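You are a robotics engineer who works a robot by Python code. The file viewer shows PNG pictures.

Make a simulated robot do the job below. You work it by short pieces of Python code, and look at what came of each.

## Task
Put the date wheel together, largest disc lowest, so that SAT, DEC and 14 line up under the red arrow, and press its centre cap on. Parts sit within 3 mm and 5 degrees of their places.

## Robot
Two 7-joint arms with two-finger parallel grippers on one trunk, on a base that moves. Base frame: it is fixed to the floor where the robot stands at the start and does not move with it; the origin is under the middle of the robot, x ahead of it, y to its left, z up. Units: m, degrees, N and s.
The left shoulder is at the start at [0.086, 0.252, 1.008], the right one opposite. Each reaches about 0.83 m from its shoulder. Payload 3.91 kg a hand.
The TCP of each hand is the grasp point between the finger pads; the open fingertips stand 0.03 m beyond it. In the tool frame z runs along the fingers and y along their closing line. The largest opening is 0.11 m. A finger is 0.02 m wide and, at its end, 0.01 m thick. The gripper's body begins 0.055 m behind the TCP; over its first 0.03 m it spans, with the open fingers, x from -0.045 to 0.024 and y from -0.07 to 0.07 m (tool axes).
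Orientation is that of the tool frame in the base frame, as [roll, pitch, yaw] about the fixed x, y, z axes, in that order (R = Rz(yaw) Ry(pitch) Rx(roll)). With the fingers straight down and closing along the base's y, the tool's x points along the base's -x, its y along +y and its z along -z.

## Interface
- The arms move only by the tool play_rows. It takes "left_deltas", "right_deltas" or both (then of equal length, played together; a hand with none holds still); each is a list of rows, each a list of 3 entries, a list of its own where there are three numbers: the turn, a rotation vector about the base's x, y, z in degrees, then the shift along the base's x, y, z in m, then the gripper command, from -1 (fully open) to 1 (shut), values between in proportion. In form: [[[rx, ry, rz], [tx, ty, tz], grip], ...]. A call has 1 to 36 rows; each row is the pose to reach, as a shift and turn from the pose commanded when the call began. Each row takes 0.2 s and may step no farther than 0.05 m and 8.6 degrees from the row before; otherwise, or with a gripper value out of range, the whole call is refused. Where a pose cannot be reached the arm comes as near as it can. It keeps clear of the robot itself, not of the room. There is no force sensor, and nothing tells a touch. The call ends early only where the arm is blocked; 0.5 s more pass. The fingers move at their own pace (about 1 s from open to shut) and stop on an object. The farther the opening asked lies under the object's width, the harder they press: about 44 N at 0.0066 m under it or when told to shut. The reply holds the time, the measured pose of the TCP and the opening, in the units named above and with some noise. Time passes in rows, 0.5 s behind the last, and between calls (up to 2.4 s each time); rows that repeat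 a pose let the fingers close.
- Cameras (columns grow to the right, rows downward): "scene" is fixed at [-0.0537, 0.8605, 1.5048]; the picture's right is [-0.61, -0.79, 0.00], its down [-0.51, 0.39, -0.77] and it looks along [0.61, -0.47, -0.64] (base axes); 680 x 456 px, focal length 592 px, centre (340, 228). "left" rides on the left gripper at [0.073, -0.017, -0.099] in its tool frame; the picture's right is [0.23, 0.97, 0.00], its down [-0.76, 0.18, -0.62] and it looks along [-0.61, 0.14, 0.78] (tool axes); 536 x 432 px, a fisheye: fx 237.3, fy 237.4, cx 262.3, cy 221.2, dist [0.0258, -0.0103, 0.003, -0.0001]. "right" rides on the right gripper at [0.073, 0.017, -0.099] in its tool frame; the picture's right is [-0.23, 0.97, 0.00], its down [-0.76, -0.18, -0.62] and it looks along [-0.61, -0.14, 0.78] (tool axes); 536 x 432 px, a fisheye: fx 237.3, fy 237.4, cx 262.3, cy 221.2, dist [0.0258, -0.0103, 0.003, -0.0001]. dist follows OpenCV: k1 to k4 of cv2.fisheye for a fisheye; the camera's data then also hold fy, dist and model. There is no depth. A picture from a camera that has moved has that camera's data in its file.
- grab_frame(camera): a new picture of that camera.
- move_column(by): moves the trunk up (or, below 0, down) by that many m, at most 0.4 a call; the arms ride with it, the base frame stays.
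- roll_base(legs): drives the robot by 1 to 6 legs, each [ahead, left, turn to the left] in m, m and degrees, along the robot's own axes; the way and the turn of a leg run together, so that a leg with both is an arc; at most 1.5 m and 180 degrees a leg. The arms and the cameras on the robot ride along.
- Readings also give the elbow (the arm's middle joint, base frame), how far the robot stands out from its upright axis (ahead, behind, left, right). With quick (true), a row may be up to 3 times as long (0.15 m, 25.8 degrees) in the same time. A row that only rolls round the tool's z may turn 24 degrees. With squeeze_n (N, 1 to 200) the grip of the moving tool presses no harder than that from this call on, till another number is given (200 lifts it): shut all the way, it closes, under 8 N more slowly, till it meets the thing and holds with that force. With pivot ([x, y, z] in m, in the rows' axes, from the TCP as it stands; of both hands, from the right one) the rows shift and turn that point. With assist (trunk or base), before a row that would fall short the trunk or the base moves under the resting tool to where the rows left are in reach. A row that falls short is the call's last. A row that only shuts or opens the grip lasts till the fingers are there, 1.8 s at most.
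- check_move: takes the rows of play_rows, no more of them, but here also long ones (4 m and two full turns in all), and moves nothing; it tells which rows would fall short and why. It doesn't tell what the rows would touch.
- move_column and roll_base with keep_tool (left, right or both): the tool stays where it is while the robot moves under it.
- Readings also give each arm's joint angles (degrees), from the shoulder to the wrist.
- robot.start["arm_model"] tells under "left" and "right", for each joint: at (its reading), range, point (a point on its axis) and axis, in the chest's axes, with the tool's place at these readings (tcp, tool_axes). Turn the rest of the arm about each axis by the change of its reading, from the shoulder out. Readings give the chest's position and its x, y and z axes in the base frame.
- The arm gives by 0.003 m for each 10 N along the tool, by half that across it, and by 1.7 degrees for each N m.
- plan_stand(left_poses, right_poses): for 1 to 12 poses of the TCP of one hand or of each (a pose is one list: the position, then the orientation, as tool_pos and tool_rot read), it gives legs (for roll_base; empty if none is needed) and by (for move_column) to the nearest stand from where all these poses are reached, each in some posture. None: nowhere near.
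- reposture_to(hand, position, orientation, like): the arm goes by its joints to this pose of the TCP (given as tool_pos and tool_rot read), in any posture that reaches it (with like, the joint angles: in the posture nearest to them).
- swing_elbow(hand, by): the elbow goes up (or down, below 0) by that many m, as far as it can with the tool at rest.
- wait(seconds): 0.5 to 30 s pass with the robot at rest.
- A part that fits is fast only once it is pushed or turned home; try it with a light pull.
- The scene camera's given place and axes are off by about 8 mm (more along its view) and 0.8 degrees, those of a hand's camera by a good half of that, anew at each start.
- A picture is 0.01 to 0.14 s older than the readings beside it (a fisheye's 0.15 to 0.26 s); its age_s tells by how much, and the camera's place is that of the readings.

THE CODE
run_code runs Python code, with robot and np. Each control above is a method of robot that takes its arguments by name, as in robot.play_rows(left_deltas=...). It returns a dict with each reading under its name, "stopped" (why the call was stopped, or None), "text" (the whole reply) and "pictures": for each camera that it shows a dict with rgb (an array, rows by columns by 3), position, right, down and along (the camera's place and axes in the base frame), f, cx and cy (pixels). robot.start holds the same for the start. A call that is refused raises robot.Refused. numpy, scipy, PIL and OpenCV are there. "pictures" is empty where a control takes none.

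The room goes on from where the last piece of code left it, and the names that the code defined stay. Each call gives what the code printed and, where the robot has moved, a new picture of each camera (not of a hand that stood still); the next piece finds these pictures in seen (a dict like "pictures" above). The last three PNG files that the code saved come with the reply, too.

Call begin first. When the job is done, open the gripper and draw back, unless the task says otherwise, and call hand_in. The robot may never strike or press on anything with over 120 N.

Request:
begin()

```text
The code runs in /workdir/runs/start0.
time_s: 0.0
left_tool_pos: [0.3474, 0.3894, 1.1167]
left_tool_rot: [180.0, -0.1, -179.9]
left_grip_width: 0.1102
left_joint angles: [42.6, 124.0, 25.4, 109.2, 134.5, -105.0, 31.2]
left_elbow: [0.088, 0.5216, 1.2047]
right_tool_pos: [0.364, 0.0248, 1.1455]
right_tool_rot: [-180.0, 0.0, 179.9]
right_grip_width: 0.1104
right_joint angles: [156.2, 4.0, -65.6, 85.5, -57.9, 115.2, -84.3]
right_elbow: [0.3652, -0.2464, 1.1894]
trunk travel left (down, up): [-0.268, 0.247]
robot x, y, heading: [0.0004, -0.0009, -0.1]
stands out: [0.444, 0.32, 0.601, 0.321]
chest position: [0.0703, 0.001, 1.0194]
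chest axes: [[0.8162, 0.0, -0.5777], [0.0, 1.0, 0.0], [0.5777, 0.0, 0.8162]]
at 0 s; pictures: scene, right, left
```

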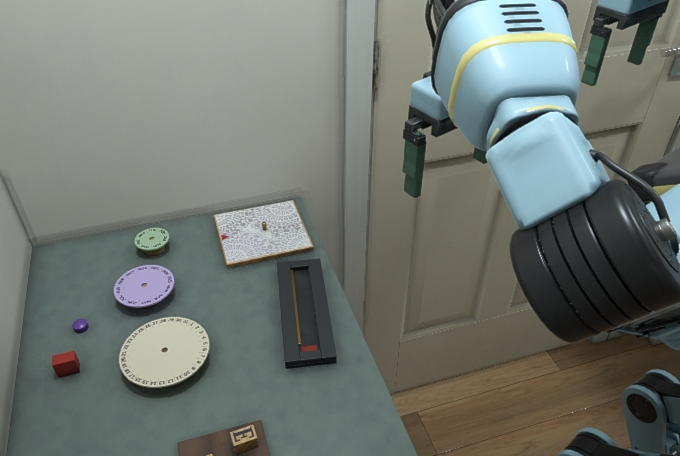

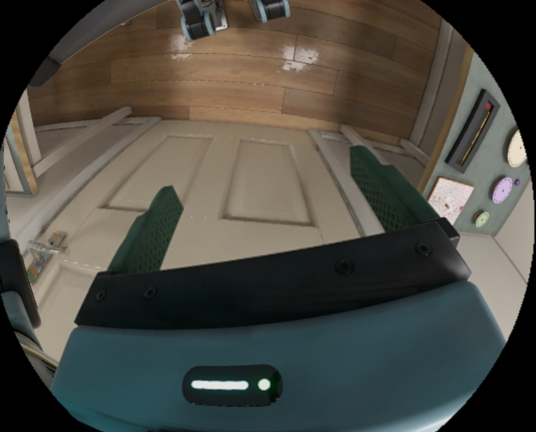

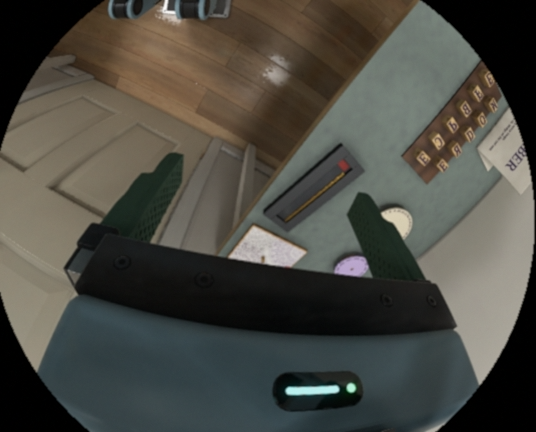

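```python
import json
from PIL import Image
s=robot.start
for k,v in s.items():
    if k not in('pictures','text'): print(k,v)
print(s['text'])
for c,p in s['pictures'].items():
    print(c,{k:v for k,v in p.items() if k!='rgb'})
im=Image.fromarray(s['pictures']['scene']['rgb'])
im.crop((0,180,400,456)).resize((1600,1104),Image.LANCZOS).save('a.png')
```

```text
stopped None
time_s 0.0
left_tool_pos [0.3474, 0.3894, 1.1167]
left_tool_rot [180.0, -0.1, -179.9]
left_grip_width 0.1102
left_joint angles [42.6, 124.0, 25.4, 109.2, 134.5, -105.0, 31.2]
left_elbow [0.088, 0.5216, 1.2047]
right_tool_pos [0.364, 0.0248, 1.1455]
right_tool_rot [-180.0, 0.0, 179.9]
right_grip_width 0.1104
right_joint angles [156.2, 4.0, -65.6, 85.5, -57.9, 115.2, -84.3]
right_elbow [0.3652, -0.2464, 1.1894]
trunk travel left (down, up) [-0.268, 0.247]
robot x, y, heading [0.0004, -0.0009, -0.1]
stands out [0.444, 0.32, 0.601, 0.321]
chest position [0.0703, 0.001, 1.0194]
chest axes [[0.8162, 0.0, -0.5777], [0.0, 1.0, 0.0], [0.5777, 0.0, 0.8162]]
arm_model {'left': {'at': [42.59, 123.95, 25.44, 109.17, 134.5, -105.05, 31.2], 'range': [[-66.0, 170.0], [-23.0, 147.0], [-147.0, 147.0], [2.0, 144.0], [-164.0, 164.0], [-115.0, 115.0], [-172.0, 172.0]], 'point': [[0.02, 0.182, 0.0], [0.02, 0.252, 0.0], [-0.0177, 0.3348, 0.0411], [-0.0931, 0.5209, 0.163], [-0.0481, 0.4929, 0.2511], [0.0614, 0.3887, 0.3953], [0.0932, 0.3887, 0.3504]], 'axis': [[0.0, -1.0, 0.0], [0.7362, 0.0, 0.6768], [0.378, -0.8295, -0.4112], [0.8232, 0.5044, -0.2607], [-0.5243, 0.499, -0.69], [-0.4216, -0.8561, -0.2988], [-0.5784, 0.0, 0.8158]], 'slides': [False, False, False, False, False, False, False], 'tcp': [0.1713, 0.3887, 0.2403], 'tool_axes': [[-0.8158, -0.0015, -0.5784], [-0.0012, 1.0, -0.0009], [0.5784, 0.0, -0.8158]]}, 'right':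 {'at': [156.25, 4.01, -65.64, 85.45, -57.94, 115.16, -84.31], 'range': [[-66.0, 170.0], [-23.0, 147.0], [-147.0, 147.0], [2.0, 144.0], [-164.0, 164.0], [-115.0, 115.0], [-172.0, 172.0]], 'point': [[0.02, -0.182, 0.0], [0.02, -0.252, 0.0], [0.0601, -0.259, 0.0912], [0.1432, -0.248, 0.3106], [0.1247, -0.1638, 0.3665], [0.0581, 0.0243, 0.4283], [0.0899, 0.0244, 0.3835]], 'axis': [[0.0, -1.0, 0.0], [0.9153, 0.0, -0.4028], [0.4018, -0.0699, 0.913], [-0.8454, -0.4114, 0.3406], [-0.3188, 0.9004, 0.2961], [-0.8119, -0.0982, -0.5755], [0.5782, 0.0008, -0.8159]], 'slides': [False, False, False, False, False, False, False], 'tcp': [0.1679, 0.0245, 0.2733], 'tool_axes': [[-0.8159, 0.0009, -0.5782], [0.0003, 1.0, 0.0012], [0.5782, 0.0008, -0.8159]]}}
time_s: 0.0
left_tool_pos: [0.3474, 0.3894, 1.1167]
left_tool_rot: [180.0, -0.1, -179.9]
left_grip_width: 0.1102
left_joint angles: [42.6, 124.0, 25.4, 109.2, 134.5, -105.0, 31.2]
left_elbow: [0.088, 0.5216, 1.2047]
right_tool_pos: [0.364, 0.0248, 1.1455]
right_tool_rot: [-180.0, 0.0, 179.9]
right_grip_width: 0.1104
right_joint angles: [156.2, 4.0, -65.6, 85.5, -57.9, 115.2, -84.3]
right_elbow: [0.3652, -0.2464, 1.1894]
trunk travel left (down, up): [-0.268, 0.247]
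robot x, y, heading: [0.0004, -0.0009, -0.1]
stands out: [0.444, 0.32, 0.601, 0.321]
chest position: [0.0703, 0.001, 1.0194]
chest axes: [[0.8162, 0.0, -0.5777], [0.0, 1.0, 0.0], [0.5777, 0.0, 0.8162]]
scene {'position': array([-0.0537,  0.8605,  1.5048]), 'right': array([-0.6099, -0.7925,  0.    ]), 'down': array([-0.5071,  0.3902, -0.7685]), 'along': array([ 0.609 , -0.4687, -0.6398]), 'f': 592.2, 'cx': 340.0, 'cy': 228.0, 'age_s': 0.02}
right {'position': array([0.2915, 0.0417, 1.2436]), 'right': array([0.2294, 0.9733, 0.0014]), 'down': array([ 0.76  , -0.18  ,  0.6245]), 'along': array([ 0.6082, -0.1421, -0.781 ]), 'f': 237.3, 'cx': 262.3, 'cy': 221.2, 'fy': 237.4, 'dist': array([ 0.0258, -0.0103,  0.003 , -0.0001]), 'model': 'fisheye', 'age_s': 0.249}
left {'position': array([0.2756, 0.3722, 1.214 ]), 'right': array([-2.291e-01,  9.734e-01,  7.000e-04]), 'down': array([0.7615, 0.1788, 0.623 ]), 'along': array([ 0.6063,  0.1432, -0.7823]), 'f': 237.3, 'cx': 262.3, 'cy': 221.2, 'fy': 237.4, 'dist': array([ 0.0258, -0.0103,  0.003 , -0.0001]), 'model': 'fisheye', 'age_s': 0.253}
at 0 s; pictures: a.png
```

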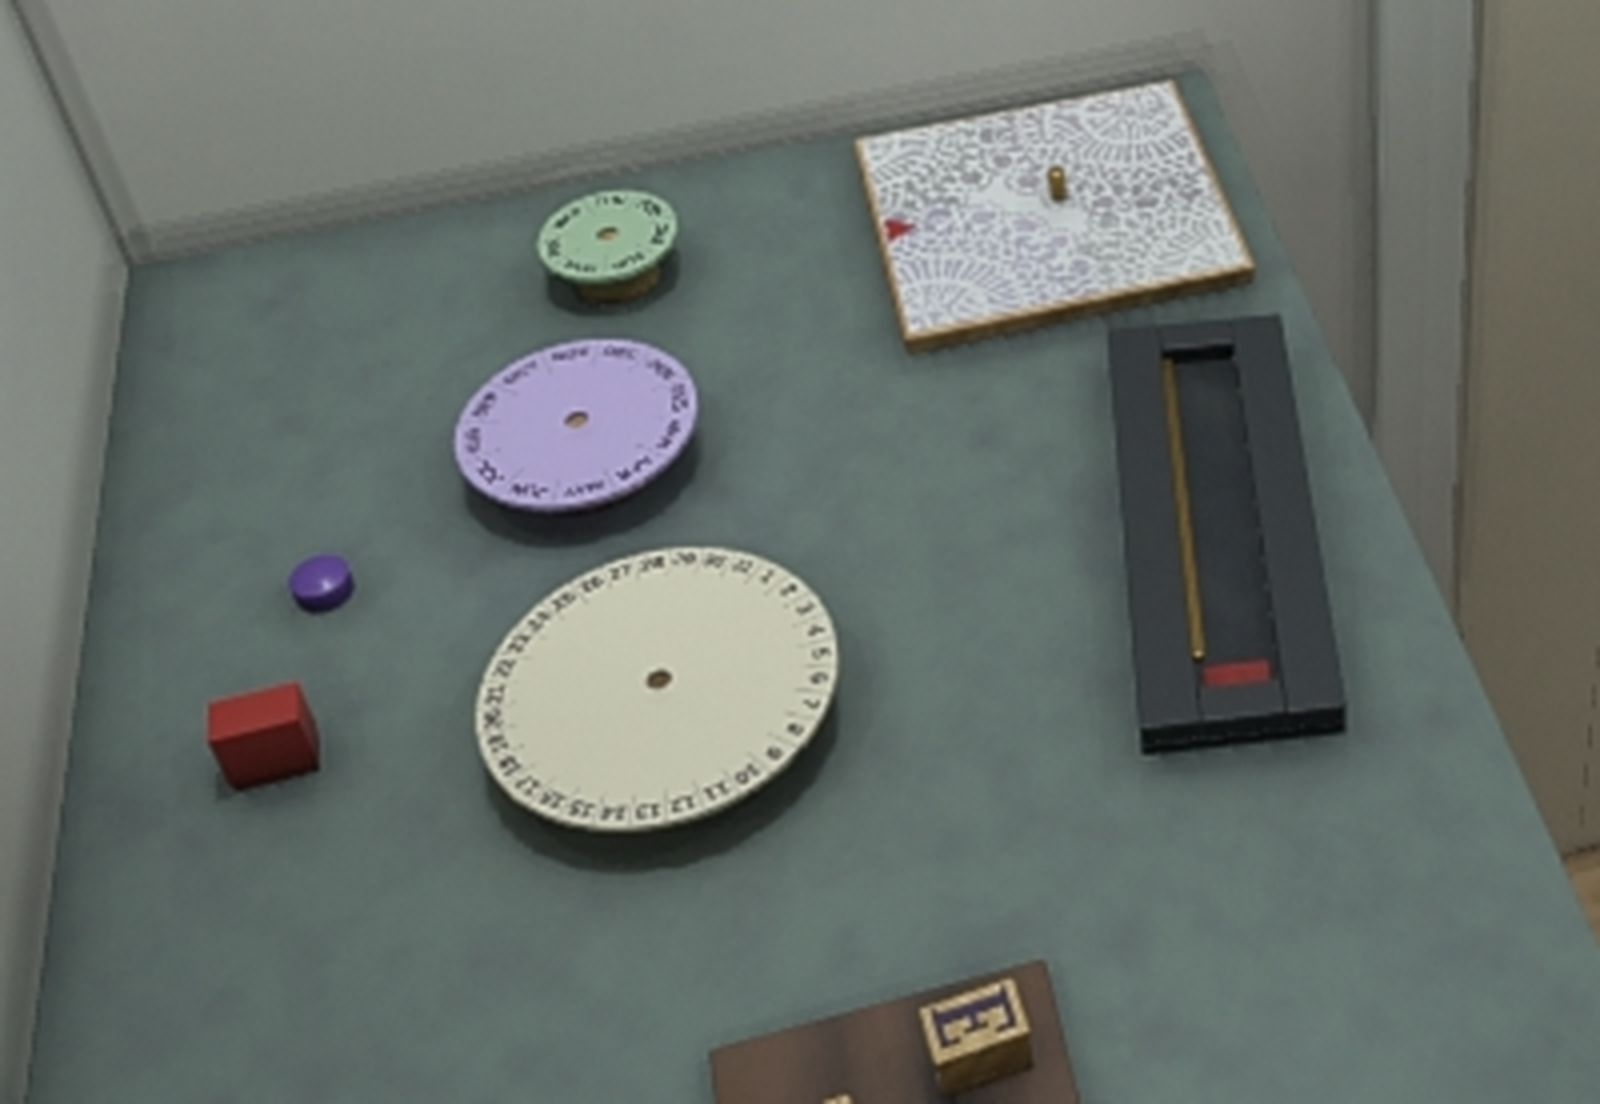

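```python
import cv2
from scipy.spatial.transform import Rotation as Rot
np.set_printoptions(precision=4,suppress=True,linewidth=160)
def ray(p,u,v):
    if p.get('model')=='fisheye':
        K=np.array([[p['f'],0,p['cx']],[0,p['fy'],p['cy']],[0,0,1.]])
        x=(u-p['cx'])/p['f'];y=(v-p['cy'])/p['fy'];td=np.hypot(x,y);k=p['dist'];t=td
        for i in range(20):
            f=t*(1+k[0]*t**2+k[1]*t**4+k[2]*t**6+k[3]*t**8)-td
            t-=f/(1+3*k[0]*t**2+5*k[1]*t**4+7*k[2]*t**6+9*k[3]*t**8)
        d=np.array([np.sin(t)*x/max(td,1e-9),np.sin(t)*y/max(td,1e-9),np.cos(t)])
    else:
        d=np.array([(u-p['cx'])/p['f'],(v-p['cy'])/p['f'],1.])
    w=d[0]*np.array(p['right'])+d[1]*np.array(p['down'])+d[2]*np.array(p['along'])
    return np.array(p['position']),w/np.linalg.norm(w)
def proj(p,P):
    P=np.asarray(P,float);q=P-np.array(p['position'])
    x=q@np.array(p['right']);y=q@np.array(p['down']);z=q@np.array(p['along'])
    if p.get('model')=='fisheye':
        r=np.hypot(x,y);t=np.arctan2(r,z);k=p['dist']
        td=t*(1+k[0]*t**2+k[1]*t**4+k[2]*t**6+k[3]*t**8);r=np.maximum(r,1e-12)
        return np.stack([p['cx']+p['f']*td*x/r,p['cy']+p['fy']*td*y/r],-1)
    return np.stack([p['cx']+p['f']*x/z,p['cy']+p['f']*y/z],-1)
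def onz(p,u,v,z):
    o,d=ray(p,u,v);return o+d*(z-o[2])/d[2]
def tri(obs):
    A=np.zeros((3,3));b=np.zeros(3)
    for p,u,v in obs:
        o,d=ray(p,u,v);M=np.eye(3)-np.outer(d,d);A+=M;b+=M@o
    P=np.linalg.solve(A,b)
    return P,[np.round(proj(p,P)-[u,v],1) for p,u,v in obs]
def zoom(p,box,k,name):
    im=Image.fromarray(p['rgb']).crop(box);im.resize((im.width*k,im.height*k),Image.LANCZOS).save(name)
def ortho(p,c,z,half,res=0.0005,name=None,up=(1,0)):
    n=int(2*half/res);a=(np.arange(n)-n/2+.5)*res
    up=np.array(up,float);rt=np.array([up[1],-up[0]])
    U,V=np.meshgrid(a,a)
    P=np.stack([c[0]+U*rt[0]-V*up[0],c[1]+U*rt[1]-V*up[1],np.full_like(U,z)],-1)
    uv=proj(p,P).astype(np.float32)
    o=cv2.remap(p['rgb'],uv[...,0],uv[...,1],cv2.INTER_CUBIC)
    if name: Image.fromarray(o).save(name)
    return o
S0=s['pictures']
zoom(S0['left'],(200,0,536,300),4,'a.png')
zoom(S0['right'],(400,60,536,260),6,'b.png')
print(tri([(S0['scene'],144,285),(S0['left'],351,267),(S0['right'],503,190)]))
print(tri([(S0['scene'],264,229),(S0['left'],263,260)]))
print(tri([(S0['scene'],309,348),(S0['left'],344,165),(S0['right'],488,106)]))
```

```text
(array([0.6703, 0.7012, 0.8257]), [array([-0.6,  0.7]), array([-1.3, -1.1]), array([1. , 0.7])])
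(array([0.6812, 0.4707, 0.8277]), [array([-1.6, -3.5]), array([ 0.4, -2.8])])
(array([0.4163, 0.5597, 0.8111]), [array([-1.8,  0.6]), array([-2.8, -1.8]), array([1.7, 0.4])])
at 0 s; pictures: a.png, b.png
```

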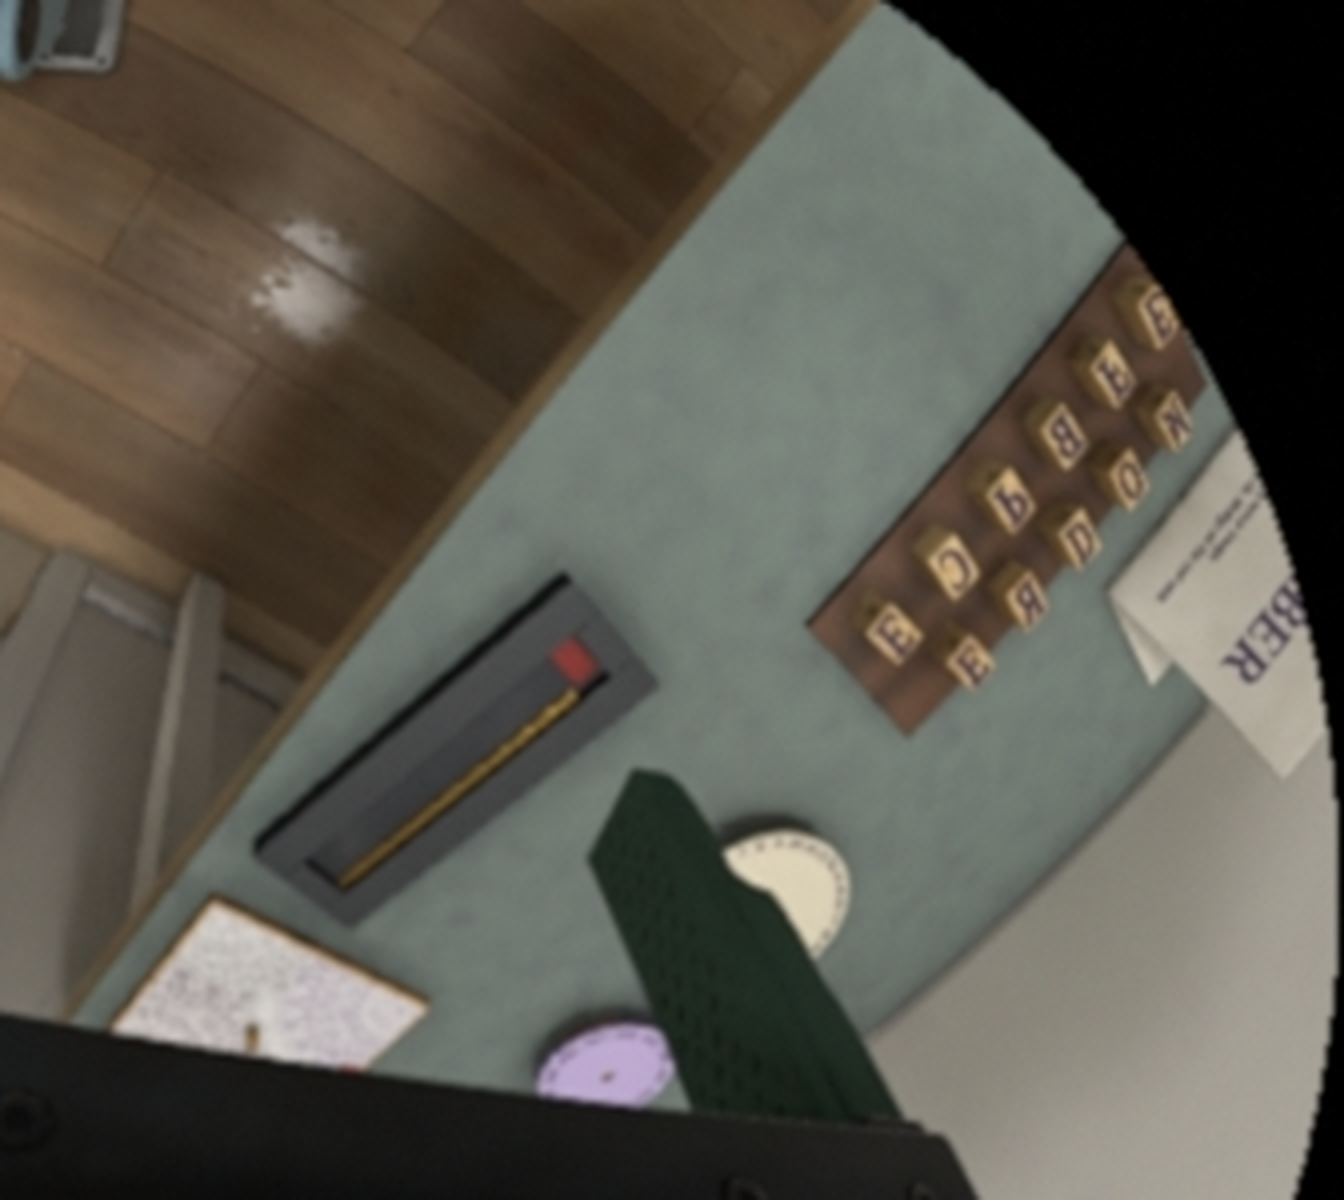

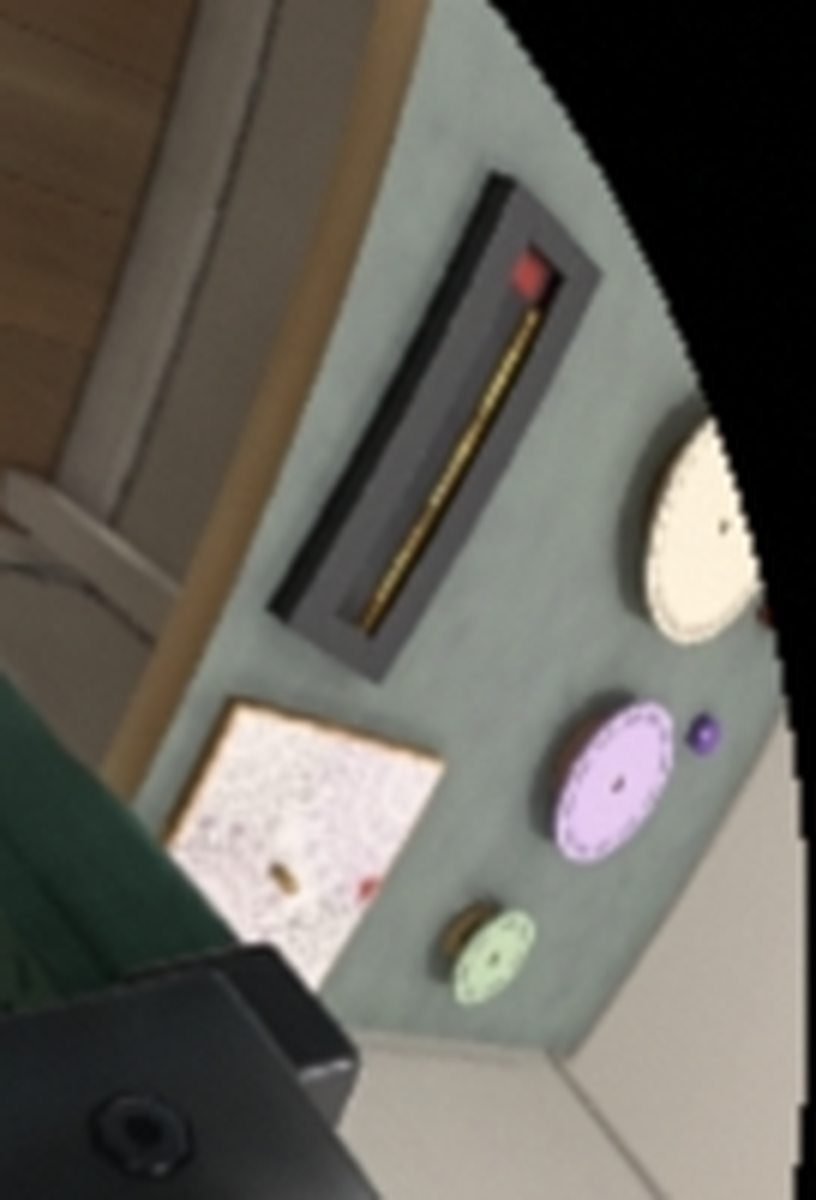

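```python
sc=S0['scene']
for n,(u,v,z) in dict(big=(164.5,349.7,.826),mid=(144,284.7,.826),small=(152,238.2,.826),cap=(80.3,324.5,.81),pin=(264.5,229.5,.81),arrow=(225,237,.81),c1=(32,245,.8),c2=(302,198,.8),e1=(400,415,.8),e2=(7,456,.8),cube=(65,362,.82),b1=(214,215,.81),b2=(293.5,200,.81),b3=(313.5,247,.81),b4=(226.5,264.5,.81)).items():
    print(n,onz(sc,u,v,z))
o=ortho(sc,(0.55,0.65),0.815,0.45,0.00075)
# grid
o=o.copy()
for x in np.arange(0.1,1.01,.1):
    r=int(600-(x-.55)/.00075);cv2.line(o,(0,r),(1200,r),(255,255,0),1);cv2.putText(o,'x%.1f'%x,(5,r-3),0,.6,(255,255,0),2)
for y in np.arange(0.2,1.11,.1):
    c=int(600-(y-.65)/.00075);cv2.line(o,(c,0),(c,1200),(255,255,0),1);cv2.putText(o,'y%.1f'%y,(c,20),0,.6,(255,255,0),2)
Image.fromarray(o).save('a.png')
for uv in [(415,5),(340,100),(280,175),(222,250)]: print(onz(S0['left'],*uv,0.8))
for uv in [(162,119),(130,112),(310,131),(345,128),(400,150)]: print(onz(S0['right'],*uv,0.0))
```

```text
big [0.5296 0.7298 0.826 ]
mid [0.6717 0.6996 0.826 ]
small [0.7715 0.6418 0.826 ]
cap [0.6673 0.8082 0.81  ]
pin [0.6884 0.4635 0.81  ]
arrow [0.7139 0.5311 0.81  ]
c1 [0.9171 0.8122 0.8   ]
c2 [0.7367 0.3472 0.8   ]
e1 [0.2554 0.5204 0.8   ]
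e2 [0.5163 0.9563 0.8   ]
cube [0.6006 0.8501 0.82  ]
b1 [0.7827 0.5162 0.81  ]
b2 [0.7302 0.3713 0.81  ]
b3 [0.5946 0.4206 0.81  ]
b4 [0.6487 0.5645 0.81  ]
[0.0766 0.5941 0.8   ]
[0.3051 0.5174 0.8   ]
[0.4763 0.4552 0.8   ]
[0.7093 0.3708 0.8   ]
[ 0.4391 -0.5534  0.    ]
[ 0.3297 -0.7246  0.    ]
[0.7139 0.208  0.    ]
[0.7291 0.4053 0.    ]
[0.9134 0.7577 0.    ]
at 0 s; pictures: a.png
```

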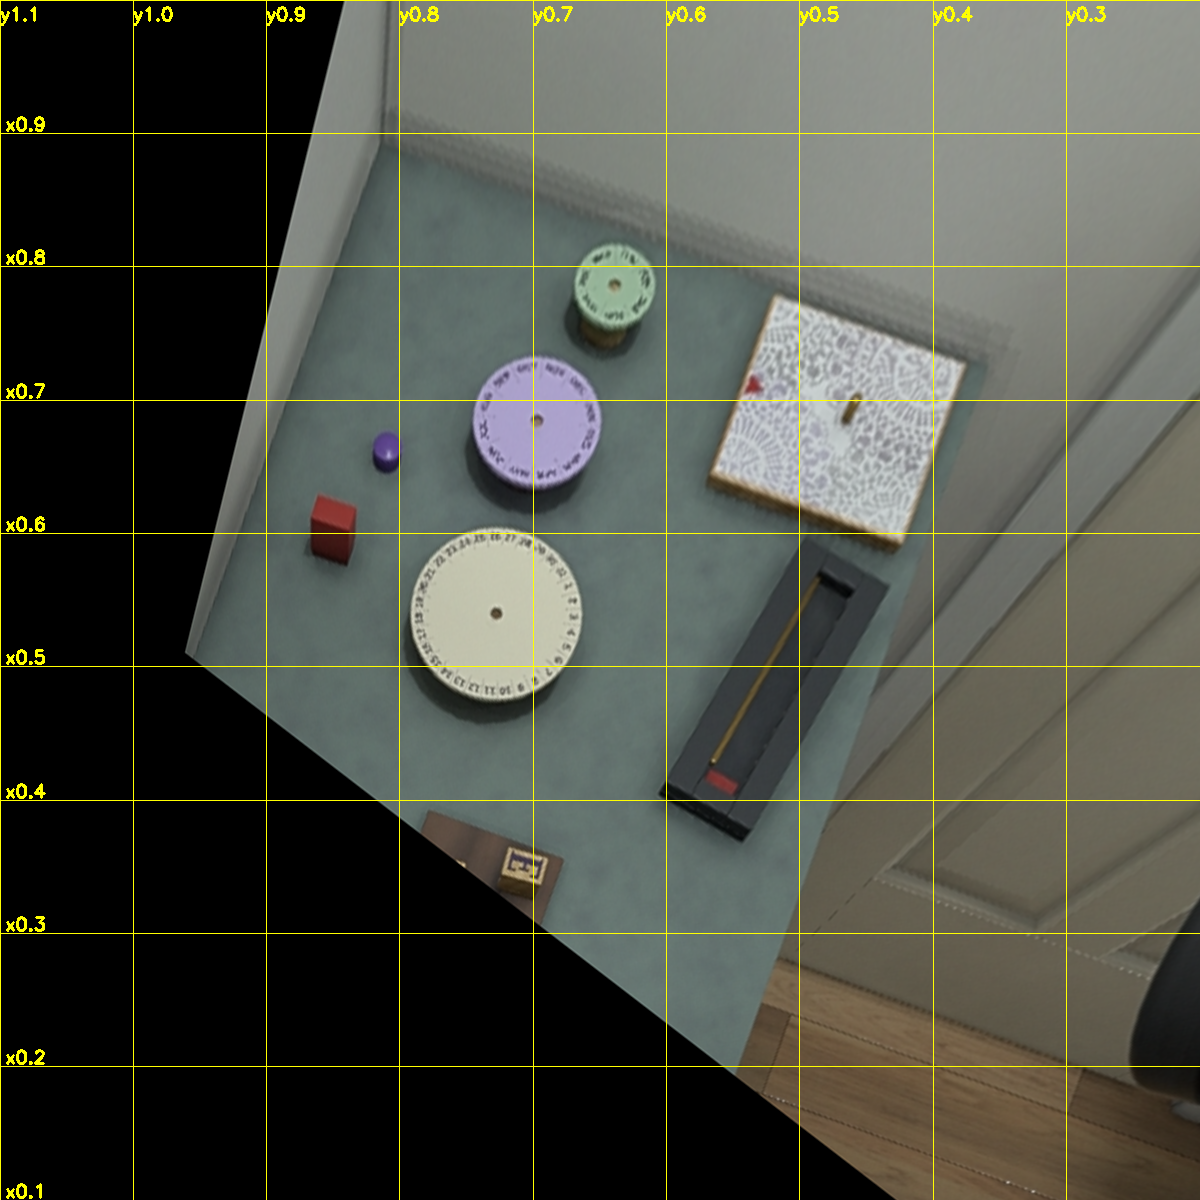

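```python
def R_of(rpy): return Rot.from_euler('xyz',rpy,degrees=True)
TA=np.radians(-20);EU=np.array([np.cos(TA),np.sin(TA),0]);EV=np.array([-np.sin(TA),np.cos(TA),0]);EZ=np.array([0,0,1.])
def uv(P): return np.array([P[0]*EU[0]+P[1]*EU[1],P[0]*EV[0]+P[1]*EV[1]]+list(P[2:3]))
def W(u,v,z): return u*EU+v*EV+z*EZ
last=dict(s)
def upd(r,show=True):
    global last
    for k,v in r.items():
        if k not in('pictures','text'): last[k]=v
    if show:
        print('stopped',r.get('stopped'),'|',{k:r[k] for k in r if k.startswith('left') or k in('stands out','chest position','robot x, y, heading','right_tool_pos','right_elbow')})
    return r
AM=s['arm_model']
def fk(hand,q,cp=None,ca=None):
    m=AM[hand];cp=np.array(last['chest position'] if cp is None else cp);ca=np.array(last['chest axes'] if ca is None else ca)
    R=np.eye(3);t=np.zeros(3);pts=[]
    for i in range(7):
        p=np.array(m['point'][i]);a=np.array(m['axis'][i]);a/=np.linalg.norm(a)
        pts.append(R@p+t)
        Ri=Rot.from_rotvec(a*np.radians(q[i]-m['at'][i])).as_matrix()
        t=R@(p-Ri@p)+t;R=R@Ri
    tcp=R@np.array(m['tcp'])+t;Rt=R@np.array(m['tool_axes']).T
    C=ca.T
    return cp+C@tcp,C@Rt,np.array([cp+C@p for p in pts])
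print(fk('left',s['left_joint angles']));print(fk('right',s['right_joint angles']))
print(robot.plan_stand(left_poses=[[.53,.73,.83,180,0,160],[.667,.808,.82,180,0,160],[.77,.64,.83,180,0,160],[.688,.4635,.82,180,0,160]])['text'])
r=robot.check_move(right_deltas=[[[0,0,0],[-0.05,-0.15,0],-1],[[0,0,0],[-0.1,-0.3,-0.05],-1],[[0,0,0],[-0.15,-0.4,-0.2],-1]])
print(r)
```

```text
(array([0.349 , 0.3896, 1.1165]), array([[-1.    , -0.0016,  0.0009],
       [-0.0016,  1.    ,  0.0006],
       [-0.0009,  0.0006, -1.    ]]), array([[0.0866, 0.183 , 1.0078],
       [0.0866, 0.253 , 1.0078],
       [0.0796, 0.3358, 1.0632],
       [0.0884, 0.5217, 1.2064],
       [0.1761, 0.4937, 1.2523],
       [0.3488, 0.3895, 1.3065],
       [0.3488, 0.3895, 1.2515]]))
(array([0.3649, 0.0254, 1.1453]), array([[-1.    , -0.0004, -0.0004],
       [-0.0004,  1.    ,  0.0001],
       [ 0.0004,  0.0001, -1.    ]]), array([[ 0.0866, -0.181 ,  1.0078],
       [ 0.0866, -0.251 ,  1.0078],
       [ 0.1721, -0.258 ,  1.059 ],
       [ 0.3668, -0.247 ,  1.19  ],
       [ 0.3839, -0.1627,  1.2463],
       [ 0.365 ,  0.0253,  1.3352],
       [ 0.3651,  0.0254,  1.2803]]))
legs: [[0.225, 0.225, 0.0]]
by: 0.0
{'stopped': None, 'text': "right hand would fall short: row 1, 2, 3 (row 1: the arm would meet the robot's body; short by 0.144 m and 0.0 degrees; the last pose is in reach with the trunk moved by -0.1 m; with assist the robot looks for a place from which the rows are in reach)", 'right hand would fall short': "row 1, 2, 3 (row 1: the arm would meet the robot's body; short by 0.144 m and 0.0 degrees; the last pose is in reach with the trunk moved by -0.1 m; with assist the robot looks for a place from which the rows are in reach)", 'pictures': {}}
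at 0 s; pictures: scene
```

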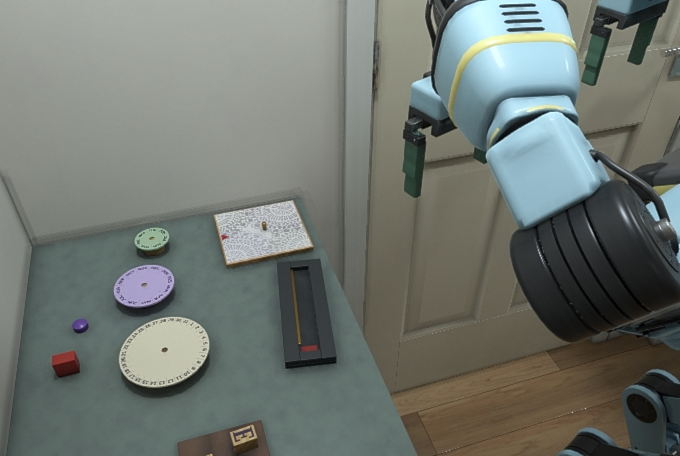

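```python
from scipy.optimize import least_squares
def ik(hand,pos,R,q0,cp=None,ca=None,wq=0.002):
    rg=np.array(AM[hand]['range']);q0=np.clip(np.array(q0,float),rg[:,0]+2.1,rg[:,1]-2.1)
    Rm=R.as_matrix() if hasattr(R,'as_matrix') else R
    def f(q):
        p,Rt,_=fk(hand,q,cp,ca)
        return np.r_[(p-pos)*100,Rot.from_matrix(Rt@Rm.T).as_rotvec()*30,(q-q0)*wq]
    r=least_squares(f,q0,bounds=(rg[:,0]+2,rg[:,1]-2),max_nfev=60)
    p,Rt,pts=fk(hand,r.x,cp,ca)
    return r.x,np.linalg.norm(p-pos),np.degrees(Rot.from_matrix(Rt@Rm.T).magnitude()),pts
q0=np.array(s['right_joint angles'])
for pos in ([0.2,-0.4,0.6],[0.15,-0.42,0.65],[0.2,-0.42,0.8]):
  for qq in ([20,20,0,80,0,-40,0],[20,30,-40,90,-50,60,-80],[60,40,-60,100,-60,80,-80]):
    q,e,ea,pts=ik('right',np.array(pos),R_of([180,0,180]),qq)
    path=[fk('right',q0+(q-q0)*t) for t in np.linspace(0,1,21)]
    print(pos,q.round(0),round(e,4),round(ea,1),'elbow',pts[3],'max u',max(max(uv(x)[0] for x in list(p[2])+[p[0]]) for p in path).round(3))
```

```text
[0.2, -0.4, 0.6] [-12.  28.  23. 138.  36. -94.   6.] 0.0 0.0 elbow [-0.1081 -0.4157  0.7919] max u 0.656
[0.2, -0.4, 0.6] [  21.   97.  -50.  138. -145.   46. -111.] 0.0 0.0 elbow [ 0.1097 -0.5841  1.0206] max u 0.56
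[0.2, -0.4, 0.6] [  48.   96.  -76.  138. -143.   48. -115.] 0.0 0.0 elbow [ 0.093  -0.5851  1.0125] max u 0.549
[0.15, -0.42, 0.65] [ -17.   18.   41.  142.   43. -101.   -8.] 0.016 1.5 elbow [-0.1442 -0.3712  0.7983] max u 0.668
[0.15, -0.42, 0.65] [  38.  111.  -75.  142. -149.   33. -111.] 0.016 1.5 elbow [ 0.0908 -0.5728  1.0978] max u 0.559
[0.15, -0.42, 0.65] [  58.  110.  -91.  142. -142.   37. -122.] 0.016 1.5 elbow [ 0.0542 -0.5744  1.0853] max u 0.56
[0.2, -0.42, 0.8] [ -15.   51.   63.  142.   85. -113.   19.] 0.0442 5.3 elbow [-0.0493 -0.5272  0.8778] max u 0.692
[0.2, -0.42, 0.8] [  71.  128.  -64.  142.  -80.   55. -163.] 0.0442 5.3 elbow [-0.0098 -0.5299  1.1646] max u 0.564
[0.2, -0.42, 0.8] [  96.  123.  -77.  142.  -85.   71. -161.] 0.0442 5.3 elbow [-0.0456 -0.5464  1.0911] max u 0.549
at 0 s; pictures: none, as the robot has not moved
```

```python
r=upd(robot.roll_base(legs=[[0.0,0.16,0],[0,0,-20]]))
print(r['text'])
```

```text
stopped None | {'left_tool_pos': [0.4617, 0.4034, 1.1159], 'left_tool_rot': [-180.0, 0.0, 160.1], 'left_grip_width': 0.1102, 'left_joint angles': [42.6, 124.0, 25.4, 109.2, 134.5, -105.1, 31.2], 'left_elbow': [0.2628, 0.6164, 1.2056], 'right_tool_pos': [0.3503, 0.056, 1.1462], 'right_elbow': [0.2586, -0.2008, 1.1916], 'robot x, y, heading': [0.0035, 0.1592, -19.9], 'stands out': [0.444, 0.32, 0.601, 0.32], 'chest position': [0.0659, 0.1348, 1.0194]}
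time_s: 3.2
left_tool_pos: [0.4617, 0.4034, 1.1159]
left_tool_rot: [-180.0, 0.0, 160.1]
left_grip_width: 0.1102
left_joint angles: [42.6, 124.0, 25.4, 109.2, 134.5, -105.1, 31.2]
left_elbow: [0.2628, 0.6164, 1.2056]
right_tool_pos: [0.3503, 0.056, 1.1462]
right_tool_rot: [179.9, 0.0, 159.8]
right_grip_width: 0.1104
right_joint angles: [156.2, 4.0, -65.6, 85.5, -57.9, 115.1, -84.3]
right_elbow: [0.2586, -0.2008, 1.1916]
trunk travel left (down, up): [-0.268, 0.247]
robot x, y, heading: [0.0035, 0.1592, -19.9]
stands out: [0.444, 0.32, 0.601, 0.32]
chest position: [0.0659, 0.1348, 1.0194]
chest axes: [[0.7665, -0.281, -0.5776], [0.344, 0.939, -0.0002], [0.5424, -0.1986, 0.8163]]
at 3 s; pictures: scene, right, left
```

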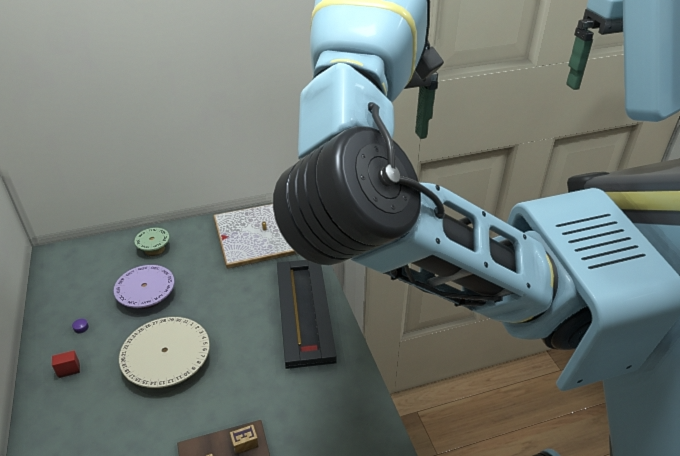

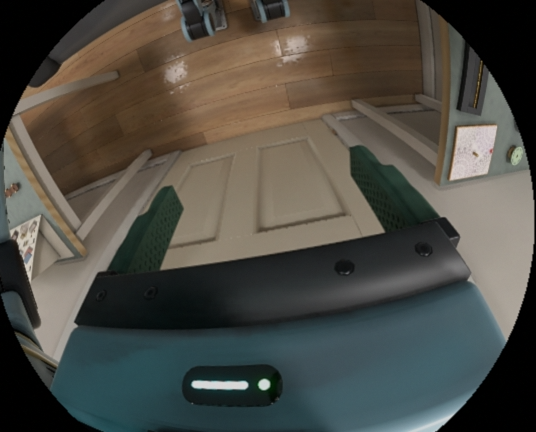

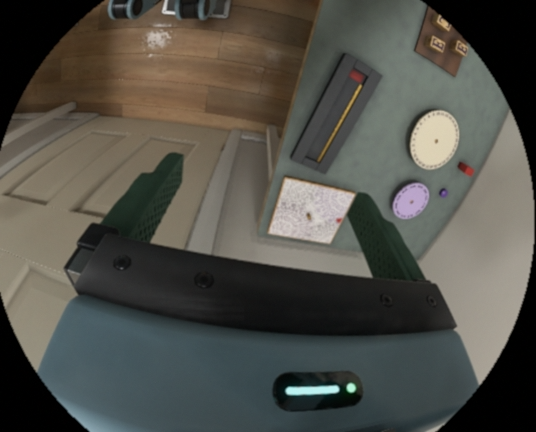

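```python
p=seen['right']
for q in [(150,152),(118,76),(355,103)]: print(uv(onz(p,*q,0)))
for q in [(85,255),(10,130),(40,190),(440,187),(447,60)]: print(uv(onz(p,*q,0.8)))
S1=dict(seen)
q0=np.array(last['right_joint angles'])
b=np.array([0.0035,0.1592,0])
for pos in ([0.2,-0.3,0.6],[0.2,-0.3,0.55],[0.15,-0.35,0.5]):
  for qq in ([20,20,0,80,0,-40,0],[48,96,-76,138,-143,48,-115]):
    P=b+W(*pos)
    q,e,ea,pts=ik('right',P,R_of([180,0,160]),qq)
    path=[fk('right',q0+(q-q0)*t) for t in np.linspace(0,1,21)]
    allp=np.array([uv(x) for p in path for x in list(p[2])+[p[0]]])
    print(pos,P,q.round(0),round(e,4),round(ea,1),'elbow',uv(pts[3]),'max u',allp[:,0].max().round(3),'min v',allp[:,1].min().round(3))
```

```text
[ 0.5396 -0.5604  0.    ]
[ 0.0495 -0.5621  0.    ]
[0.5364 0.6244 0.    ]
[ 0.5848 -0.5118  0.8   ]
[ 0.1108 -0.4896  0.8   ]
[ 0.3152 -0.5013  0.8   ]
[0.5764 0.5826 0.8   ]
[0.2612 0.5695 0.8   ]
[0.2, -0.3, 0.6] [ 0.0888 -0.1911  0.6   ] [  -4.   16.    5.  142.   16. -103.   10.] 0.013 0.8 elbow [-0.1455 -0.1962  0.7404] max u 0.541 min v -0.196
[0.2, -0.3, 0.6] [ 0.0888 -0.1911  0.6   ] [  60.   76.  -86.  142. -148.   69. -104.] 0.013 0.8 elbow [ 0.0781 -0.4195  0.9119] max u 0.448 min v -0.42
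[0.2, -0.3, 0.55] [ 0.0888 -0.1911  0.55  ] [ -6.  17.   2. 136.  14. -94.  11.] 0.0 0.0 elbow [-0.1553 -0.2002  0.7486] max u 0.545 min v -0.2
[0.2, -0.3, 0.55] [ 0.0888 -0.1911  0.55  ] [  48.   72.  -77.  136. -154.   68. -105.] 0.0 0.0 elbow [ 0.0651 -0.4104  0.8815] max u 0.455 min v -0.41
[0.15, -0.35, 0.5] [ 0.0247 -0.221   0.5   ] [-16.  21.   7. 127.  19. -76.   7.] 0.0 0.0 elbow [-0.1916 -0.2244  0.791 ] max u 0.548 min v -0.224
[0.15, -0.35, 0.5] [ 0.0247 -0.221   0.5   ] [  16.   74.  -55.  127. -162.   55. -110.] 0.0001 0.0 elbow [ 0.009  -0.4152  0.8913] max u 0.474 min v -0.415
at 3 s; pictures: none, as the robot has not moved
```

```python
r=upd(robot.roll_base(legs=[[0.09,0.08,0]]))
def RT(yaw=0,pitch=0,roll=0):
    # tool down, yaw 0 = camera on the -u side; pitch>0 tips fingers toward tool -x (away from camera); roll about the horizontal tool x
    return Rot.from_euler('z',-20+yaw,degrees=True)*Rot.from_euler('y',-pitch,degrees=True)*Rot.from_euler('x',roll,degrees=True)*R_of([180,0,180])
cur={}
def sync(h='left'):
    cur[h]=(np.array(last[h+'_tool_pos']),R_of(last[h+'_tool_rot']))
sync();sync('right')
G={'left':-1.,'right':-1.}
def mkrows(h,P,R,g,step=0.03,astep=6,hold=0,nmin=1):
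    p0,R0=cur[h];d=np.array(P)-p0;rv=(R*R0.inv()).as_rotvec(degrees=True)
    n=max(nmin,int(np.ceil(np.linalg.norm(d)/step)),int(np.ceil(np.linalg.norm(rv)/astep)))
    rows=[[(rv*i/n).tolist(),(d*i/n).tolist(),float(g)] for i in range(1,n+1)]
    return rows+[rows[-1]]*hold
def chk(P,R,h='left'):
    print(robot.check_move(**{h+'_deltas':mkrows(h,P,R,G[h],0.05,8)})['text'])
def go(P,R=None,g=None,h='left',step=0.03,astep=6,hold=0,show=True,nmin=1,**kw):
    if R is None:R=cur[h][1]
    if g is not None:G[h]=g
    rows=mkrows(h,P,R,G[h],step,astep,hold,nmin)
    assert len(rows)<=36,len(rows)
    r=robot.play_rows(**{h+'_deltas':rows},**kw);upd(r,False)
    e=np.array(r[h+'_tool_pos'])-P;ea=(R_of(r[h+'_tool_rot'])*R.inv()).as_rotvec(degrees=True)
    if r['stopped'] or np.linalg.norm(e)>0.01:
        print('!!',r['text']);sync(h)
    else: cur[h]=(np.array(P,float),R)
    if show: print('uvz',uv(r[h+'_tool_pos']),'err mm',(uv(e)*1000).round(1),'deg',ea.round(1),'w',r[h+'_grip_width'],'q',r[h+'_joint angles'],'elb',uv(r[h+'_elbow']).round(2),'chestz',r['chest position'][2])
    return r
print(uv(cur['left'][0]))
chk(W(.40,.70,0.98),RT())
chk(W(.28,.87,0.98),RT())
```

```text
stopped None | {'left_tool_pos': [0.5727, 0.4478, 1.1158], 'left_tool_rot': [180.0, 0.0, 159.8], 'left_grip_width': 0.1102, 'left_joint angles': [42.6, 124.0, 25.4, 109.2, 134.5, -105.0, 31.2], 'left_elbow': [0.3744, 0.6592, 1.2067], 'right_tool_pos': [0.4623, 0.0994, 1.145], 'right_elbow': [0.3708, -0.1562, 1.1901], 'robot x, y, heading': [0.1094, 0.2022, -20.2], 'stands out': [0.444, 0.319, 0.602, 0.32], 'chest position': [0.1779, 0.1784, 1.0203]}
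[0.385  0.6167 1.1158]
every row is in reach
every row is in reach
at 5 s; pictures: scene, right, left
```

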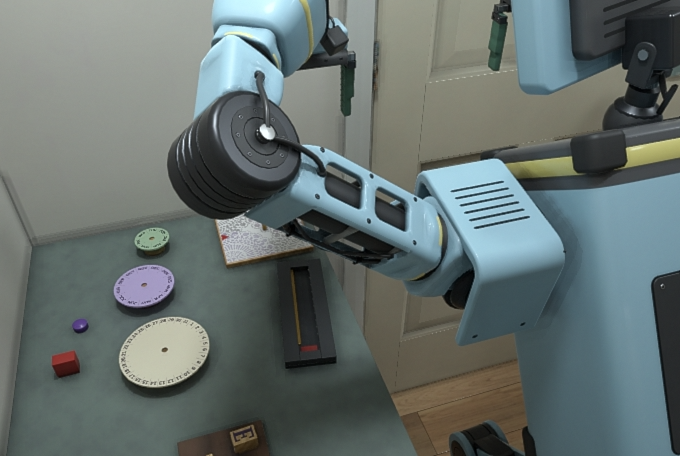

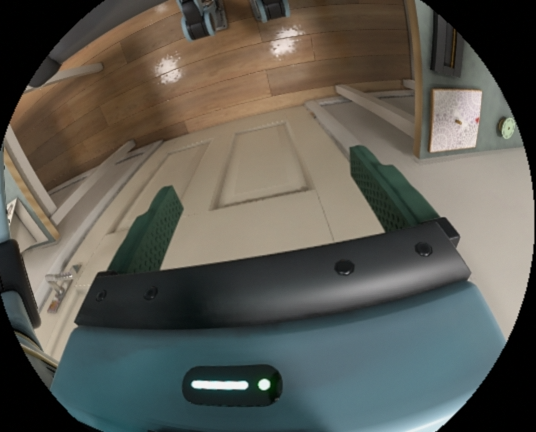

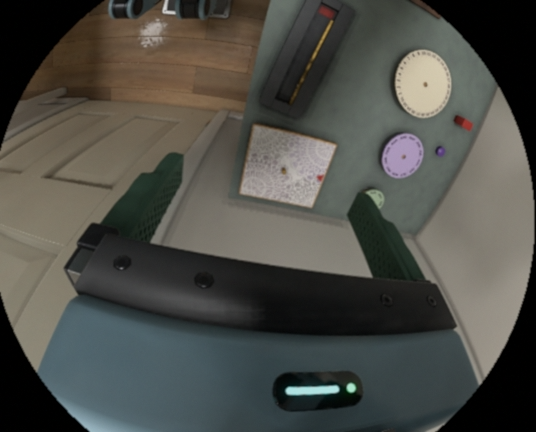

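```python
V={}
def snap(name,cam='left'):
    r=robot.grab_frame(camera=cam);p=r['pictures'][cam]
    p['tp']=np.array(last[cam+'_tool_pos']) if cam!='scene' else None
    p['tr']=R_of(last[cam+'_tool_rot']) if cam!='scene' else None
    V[name]=p;return p
V['s2']=seen['left']
go(W(.42,.67,0.93),RT());robot.wait(seconds=.5)
p=snap('pl1');zoom(p,(0,0,536,300),3,'a.png')
go(W(.36,.76,0.90),RT());robot.wait(seconds=.5)
p=snap('pl2');zoom(p,(0,0,536,300),3,'b.png')
print({k:v for k,v in p.items() if k!='rgb'})
```

```text
uvz [0.4192 0.6682 0.9306] err mm [-0.8 -1.8  0.6] deg [-0.1  0.  -0.2] w 0.1102 q [42.6, 102.2, 6.0, 120.8, 107.4, -95.0, 31.5] elb [0.15 0.81 1.08] chestz 1.0203
uvz [0.3618 0.7584 0.9002] err mm [ 1.8 -1.6  0.2] deg [-0.1 -0.1 -0.2] w 0.1102 q [73.8, 117.6, -41.1, 119.3, 109.2, -80.4, 9.9] elb [0.05 0.79 1.13] chestz 1.0216
{'position': array([0.526, 0.6  , 0.999]), 'right': array([ 0.1205,  0.9927, -0.0018]), 'down': array([ 0.7762, -0.093 ,  0.6235]), 'along': array([ 0.6188, -0.0764, -0.7818]), 'f': 237.3, 'cx': 262.3, 'cy': 221.2, 'fy': 237.4, 'dist': array([ 0.0258, -0.0103,  0.003 , -0.0001]), 'model': 'fisheye', 'age_s': 0.261, 'tp': array([0.5994, 0.5889, 0.9002]), 'tr': Rotation.from_matrix(array([[-0.9385,  0.3453,  0.001 ],
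                            [ 0.3453,  0.9385, -0.0022],
                            [-0.0017, -0.0017, -1.    ]]))}
at 9 s; pictures: scene, left, a.png, b.png
```

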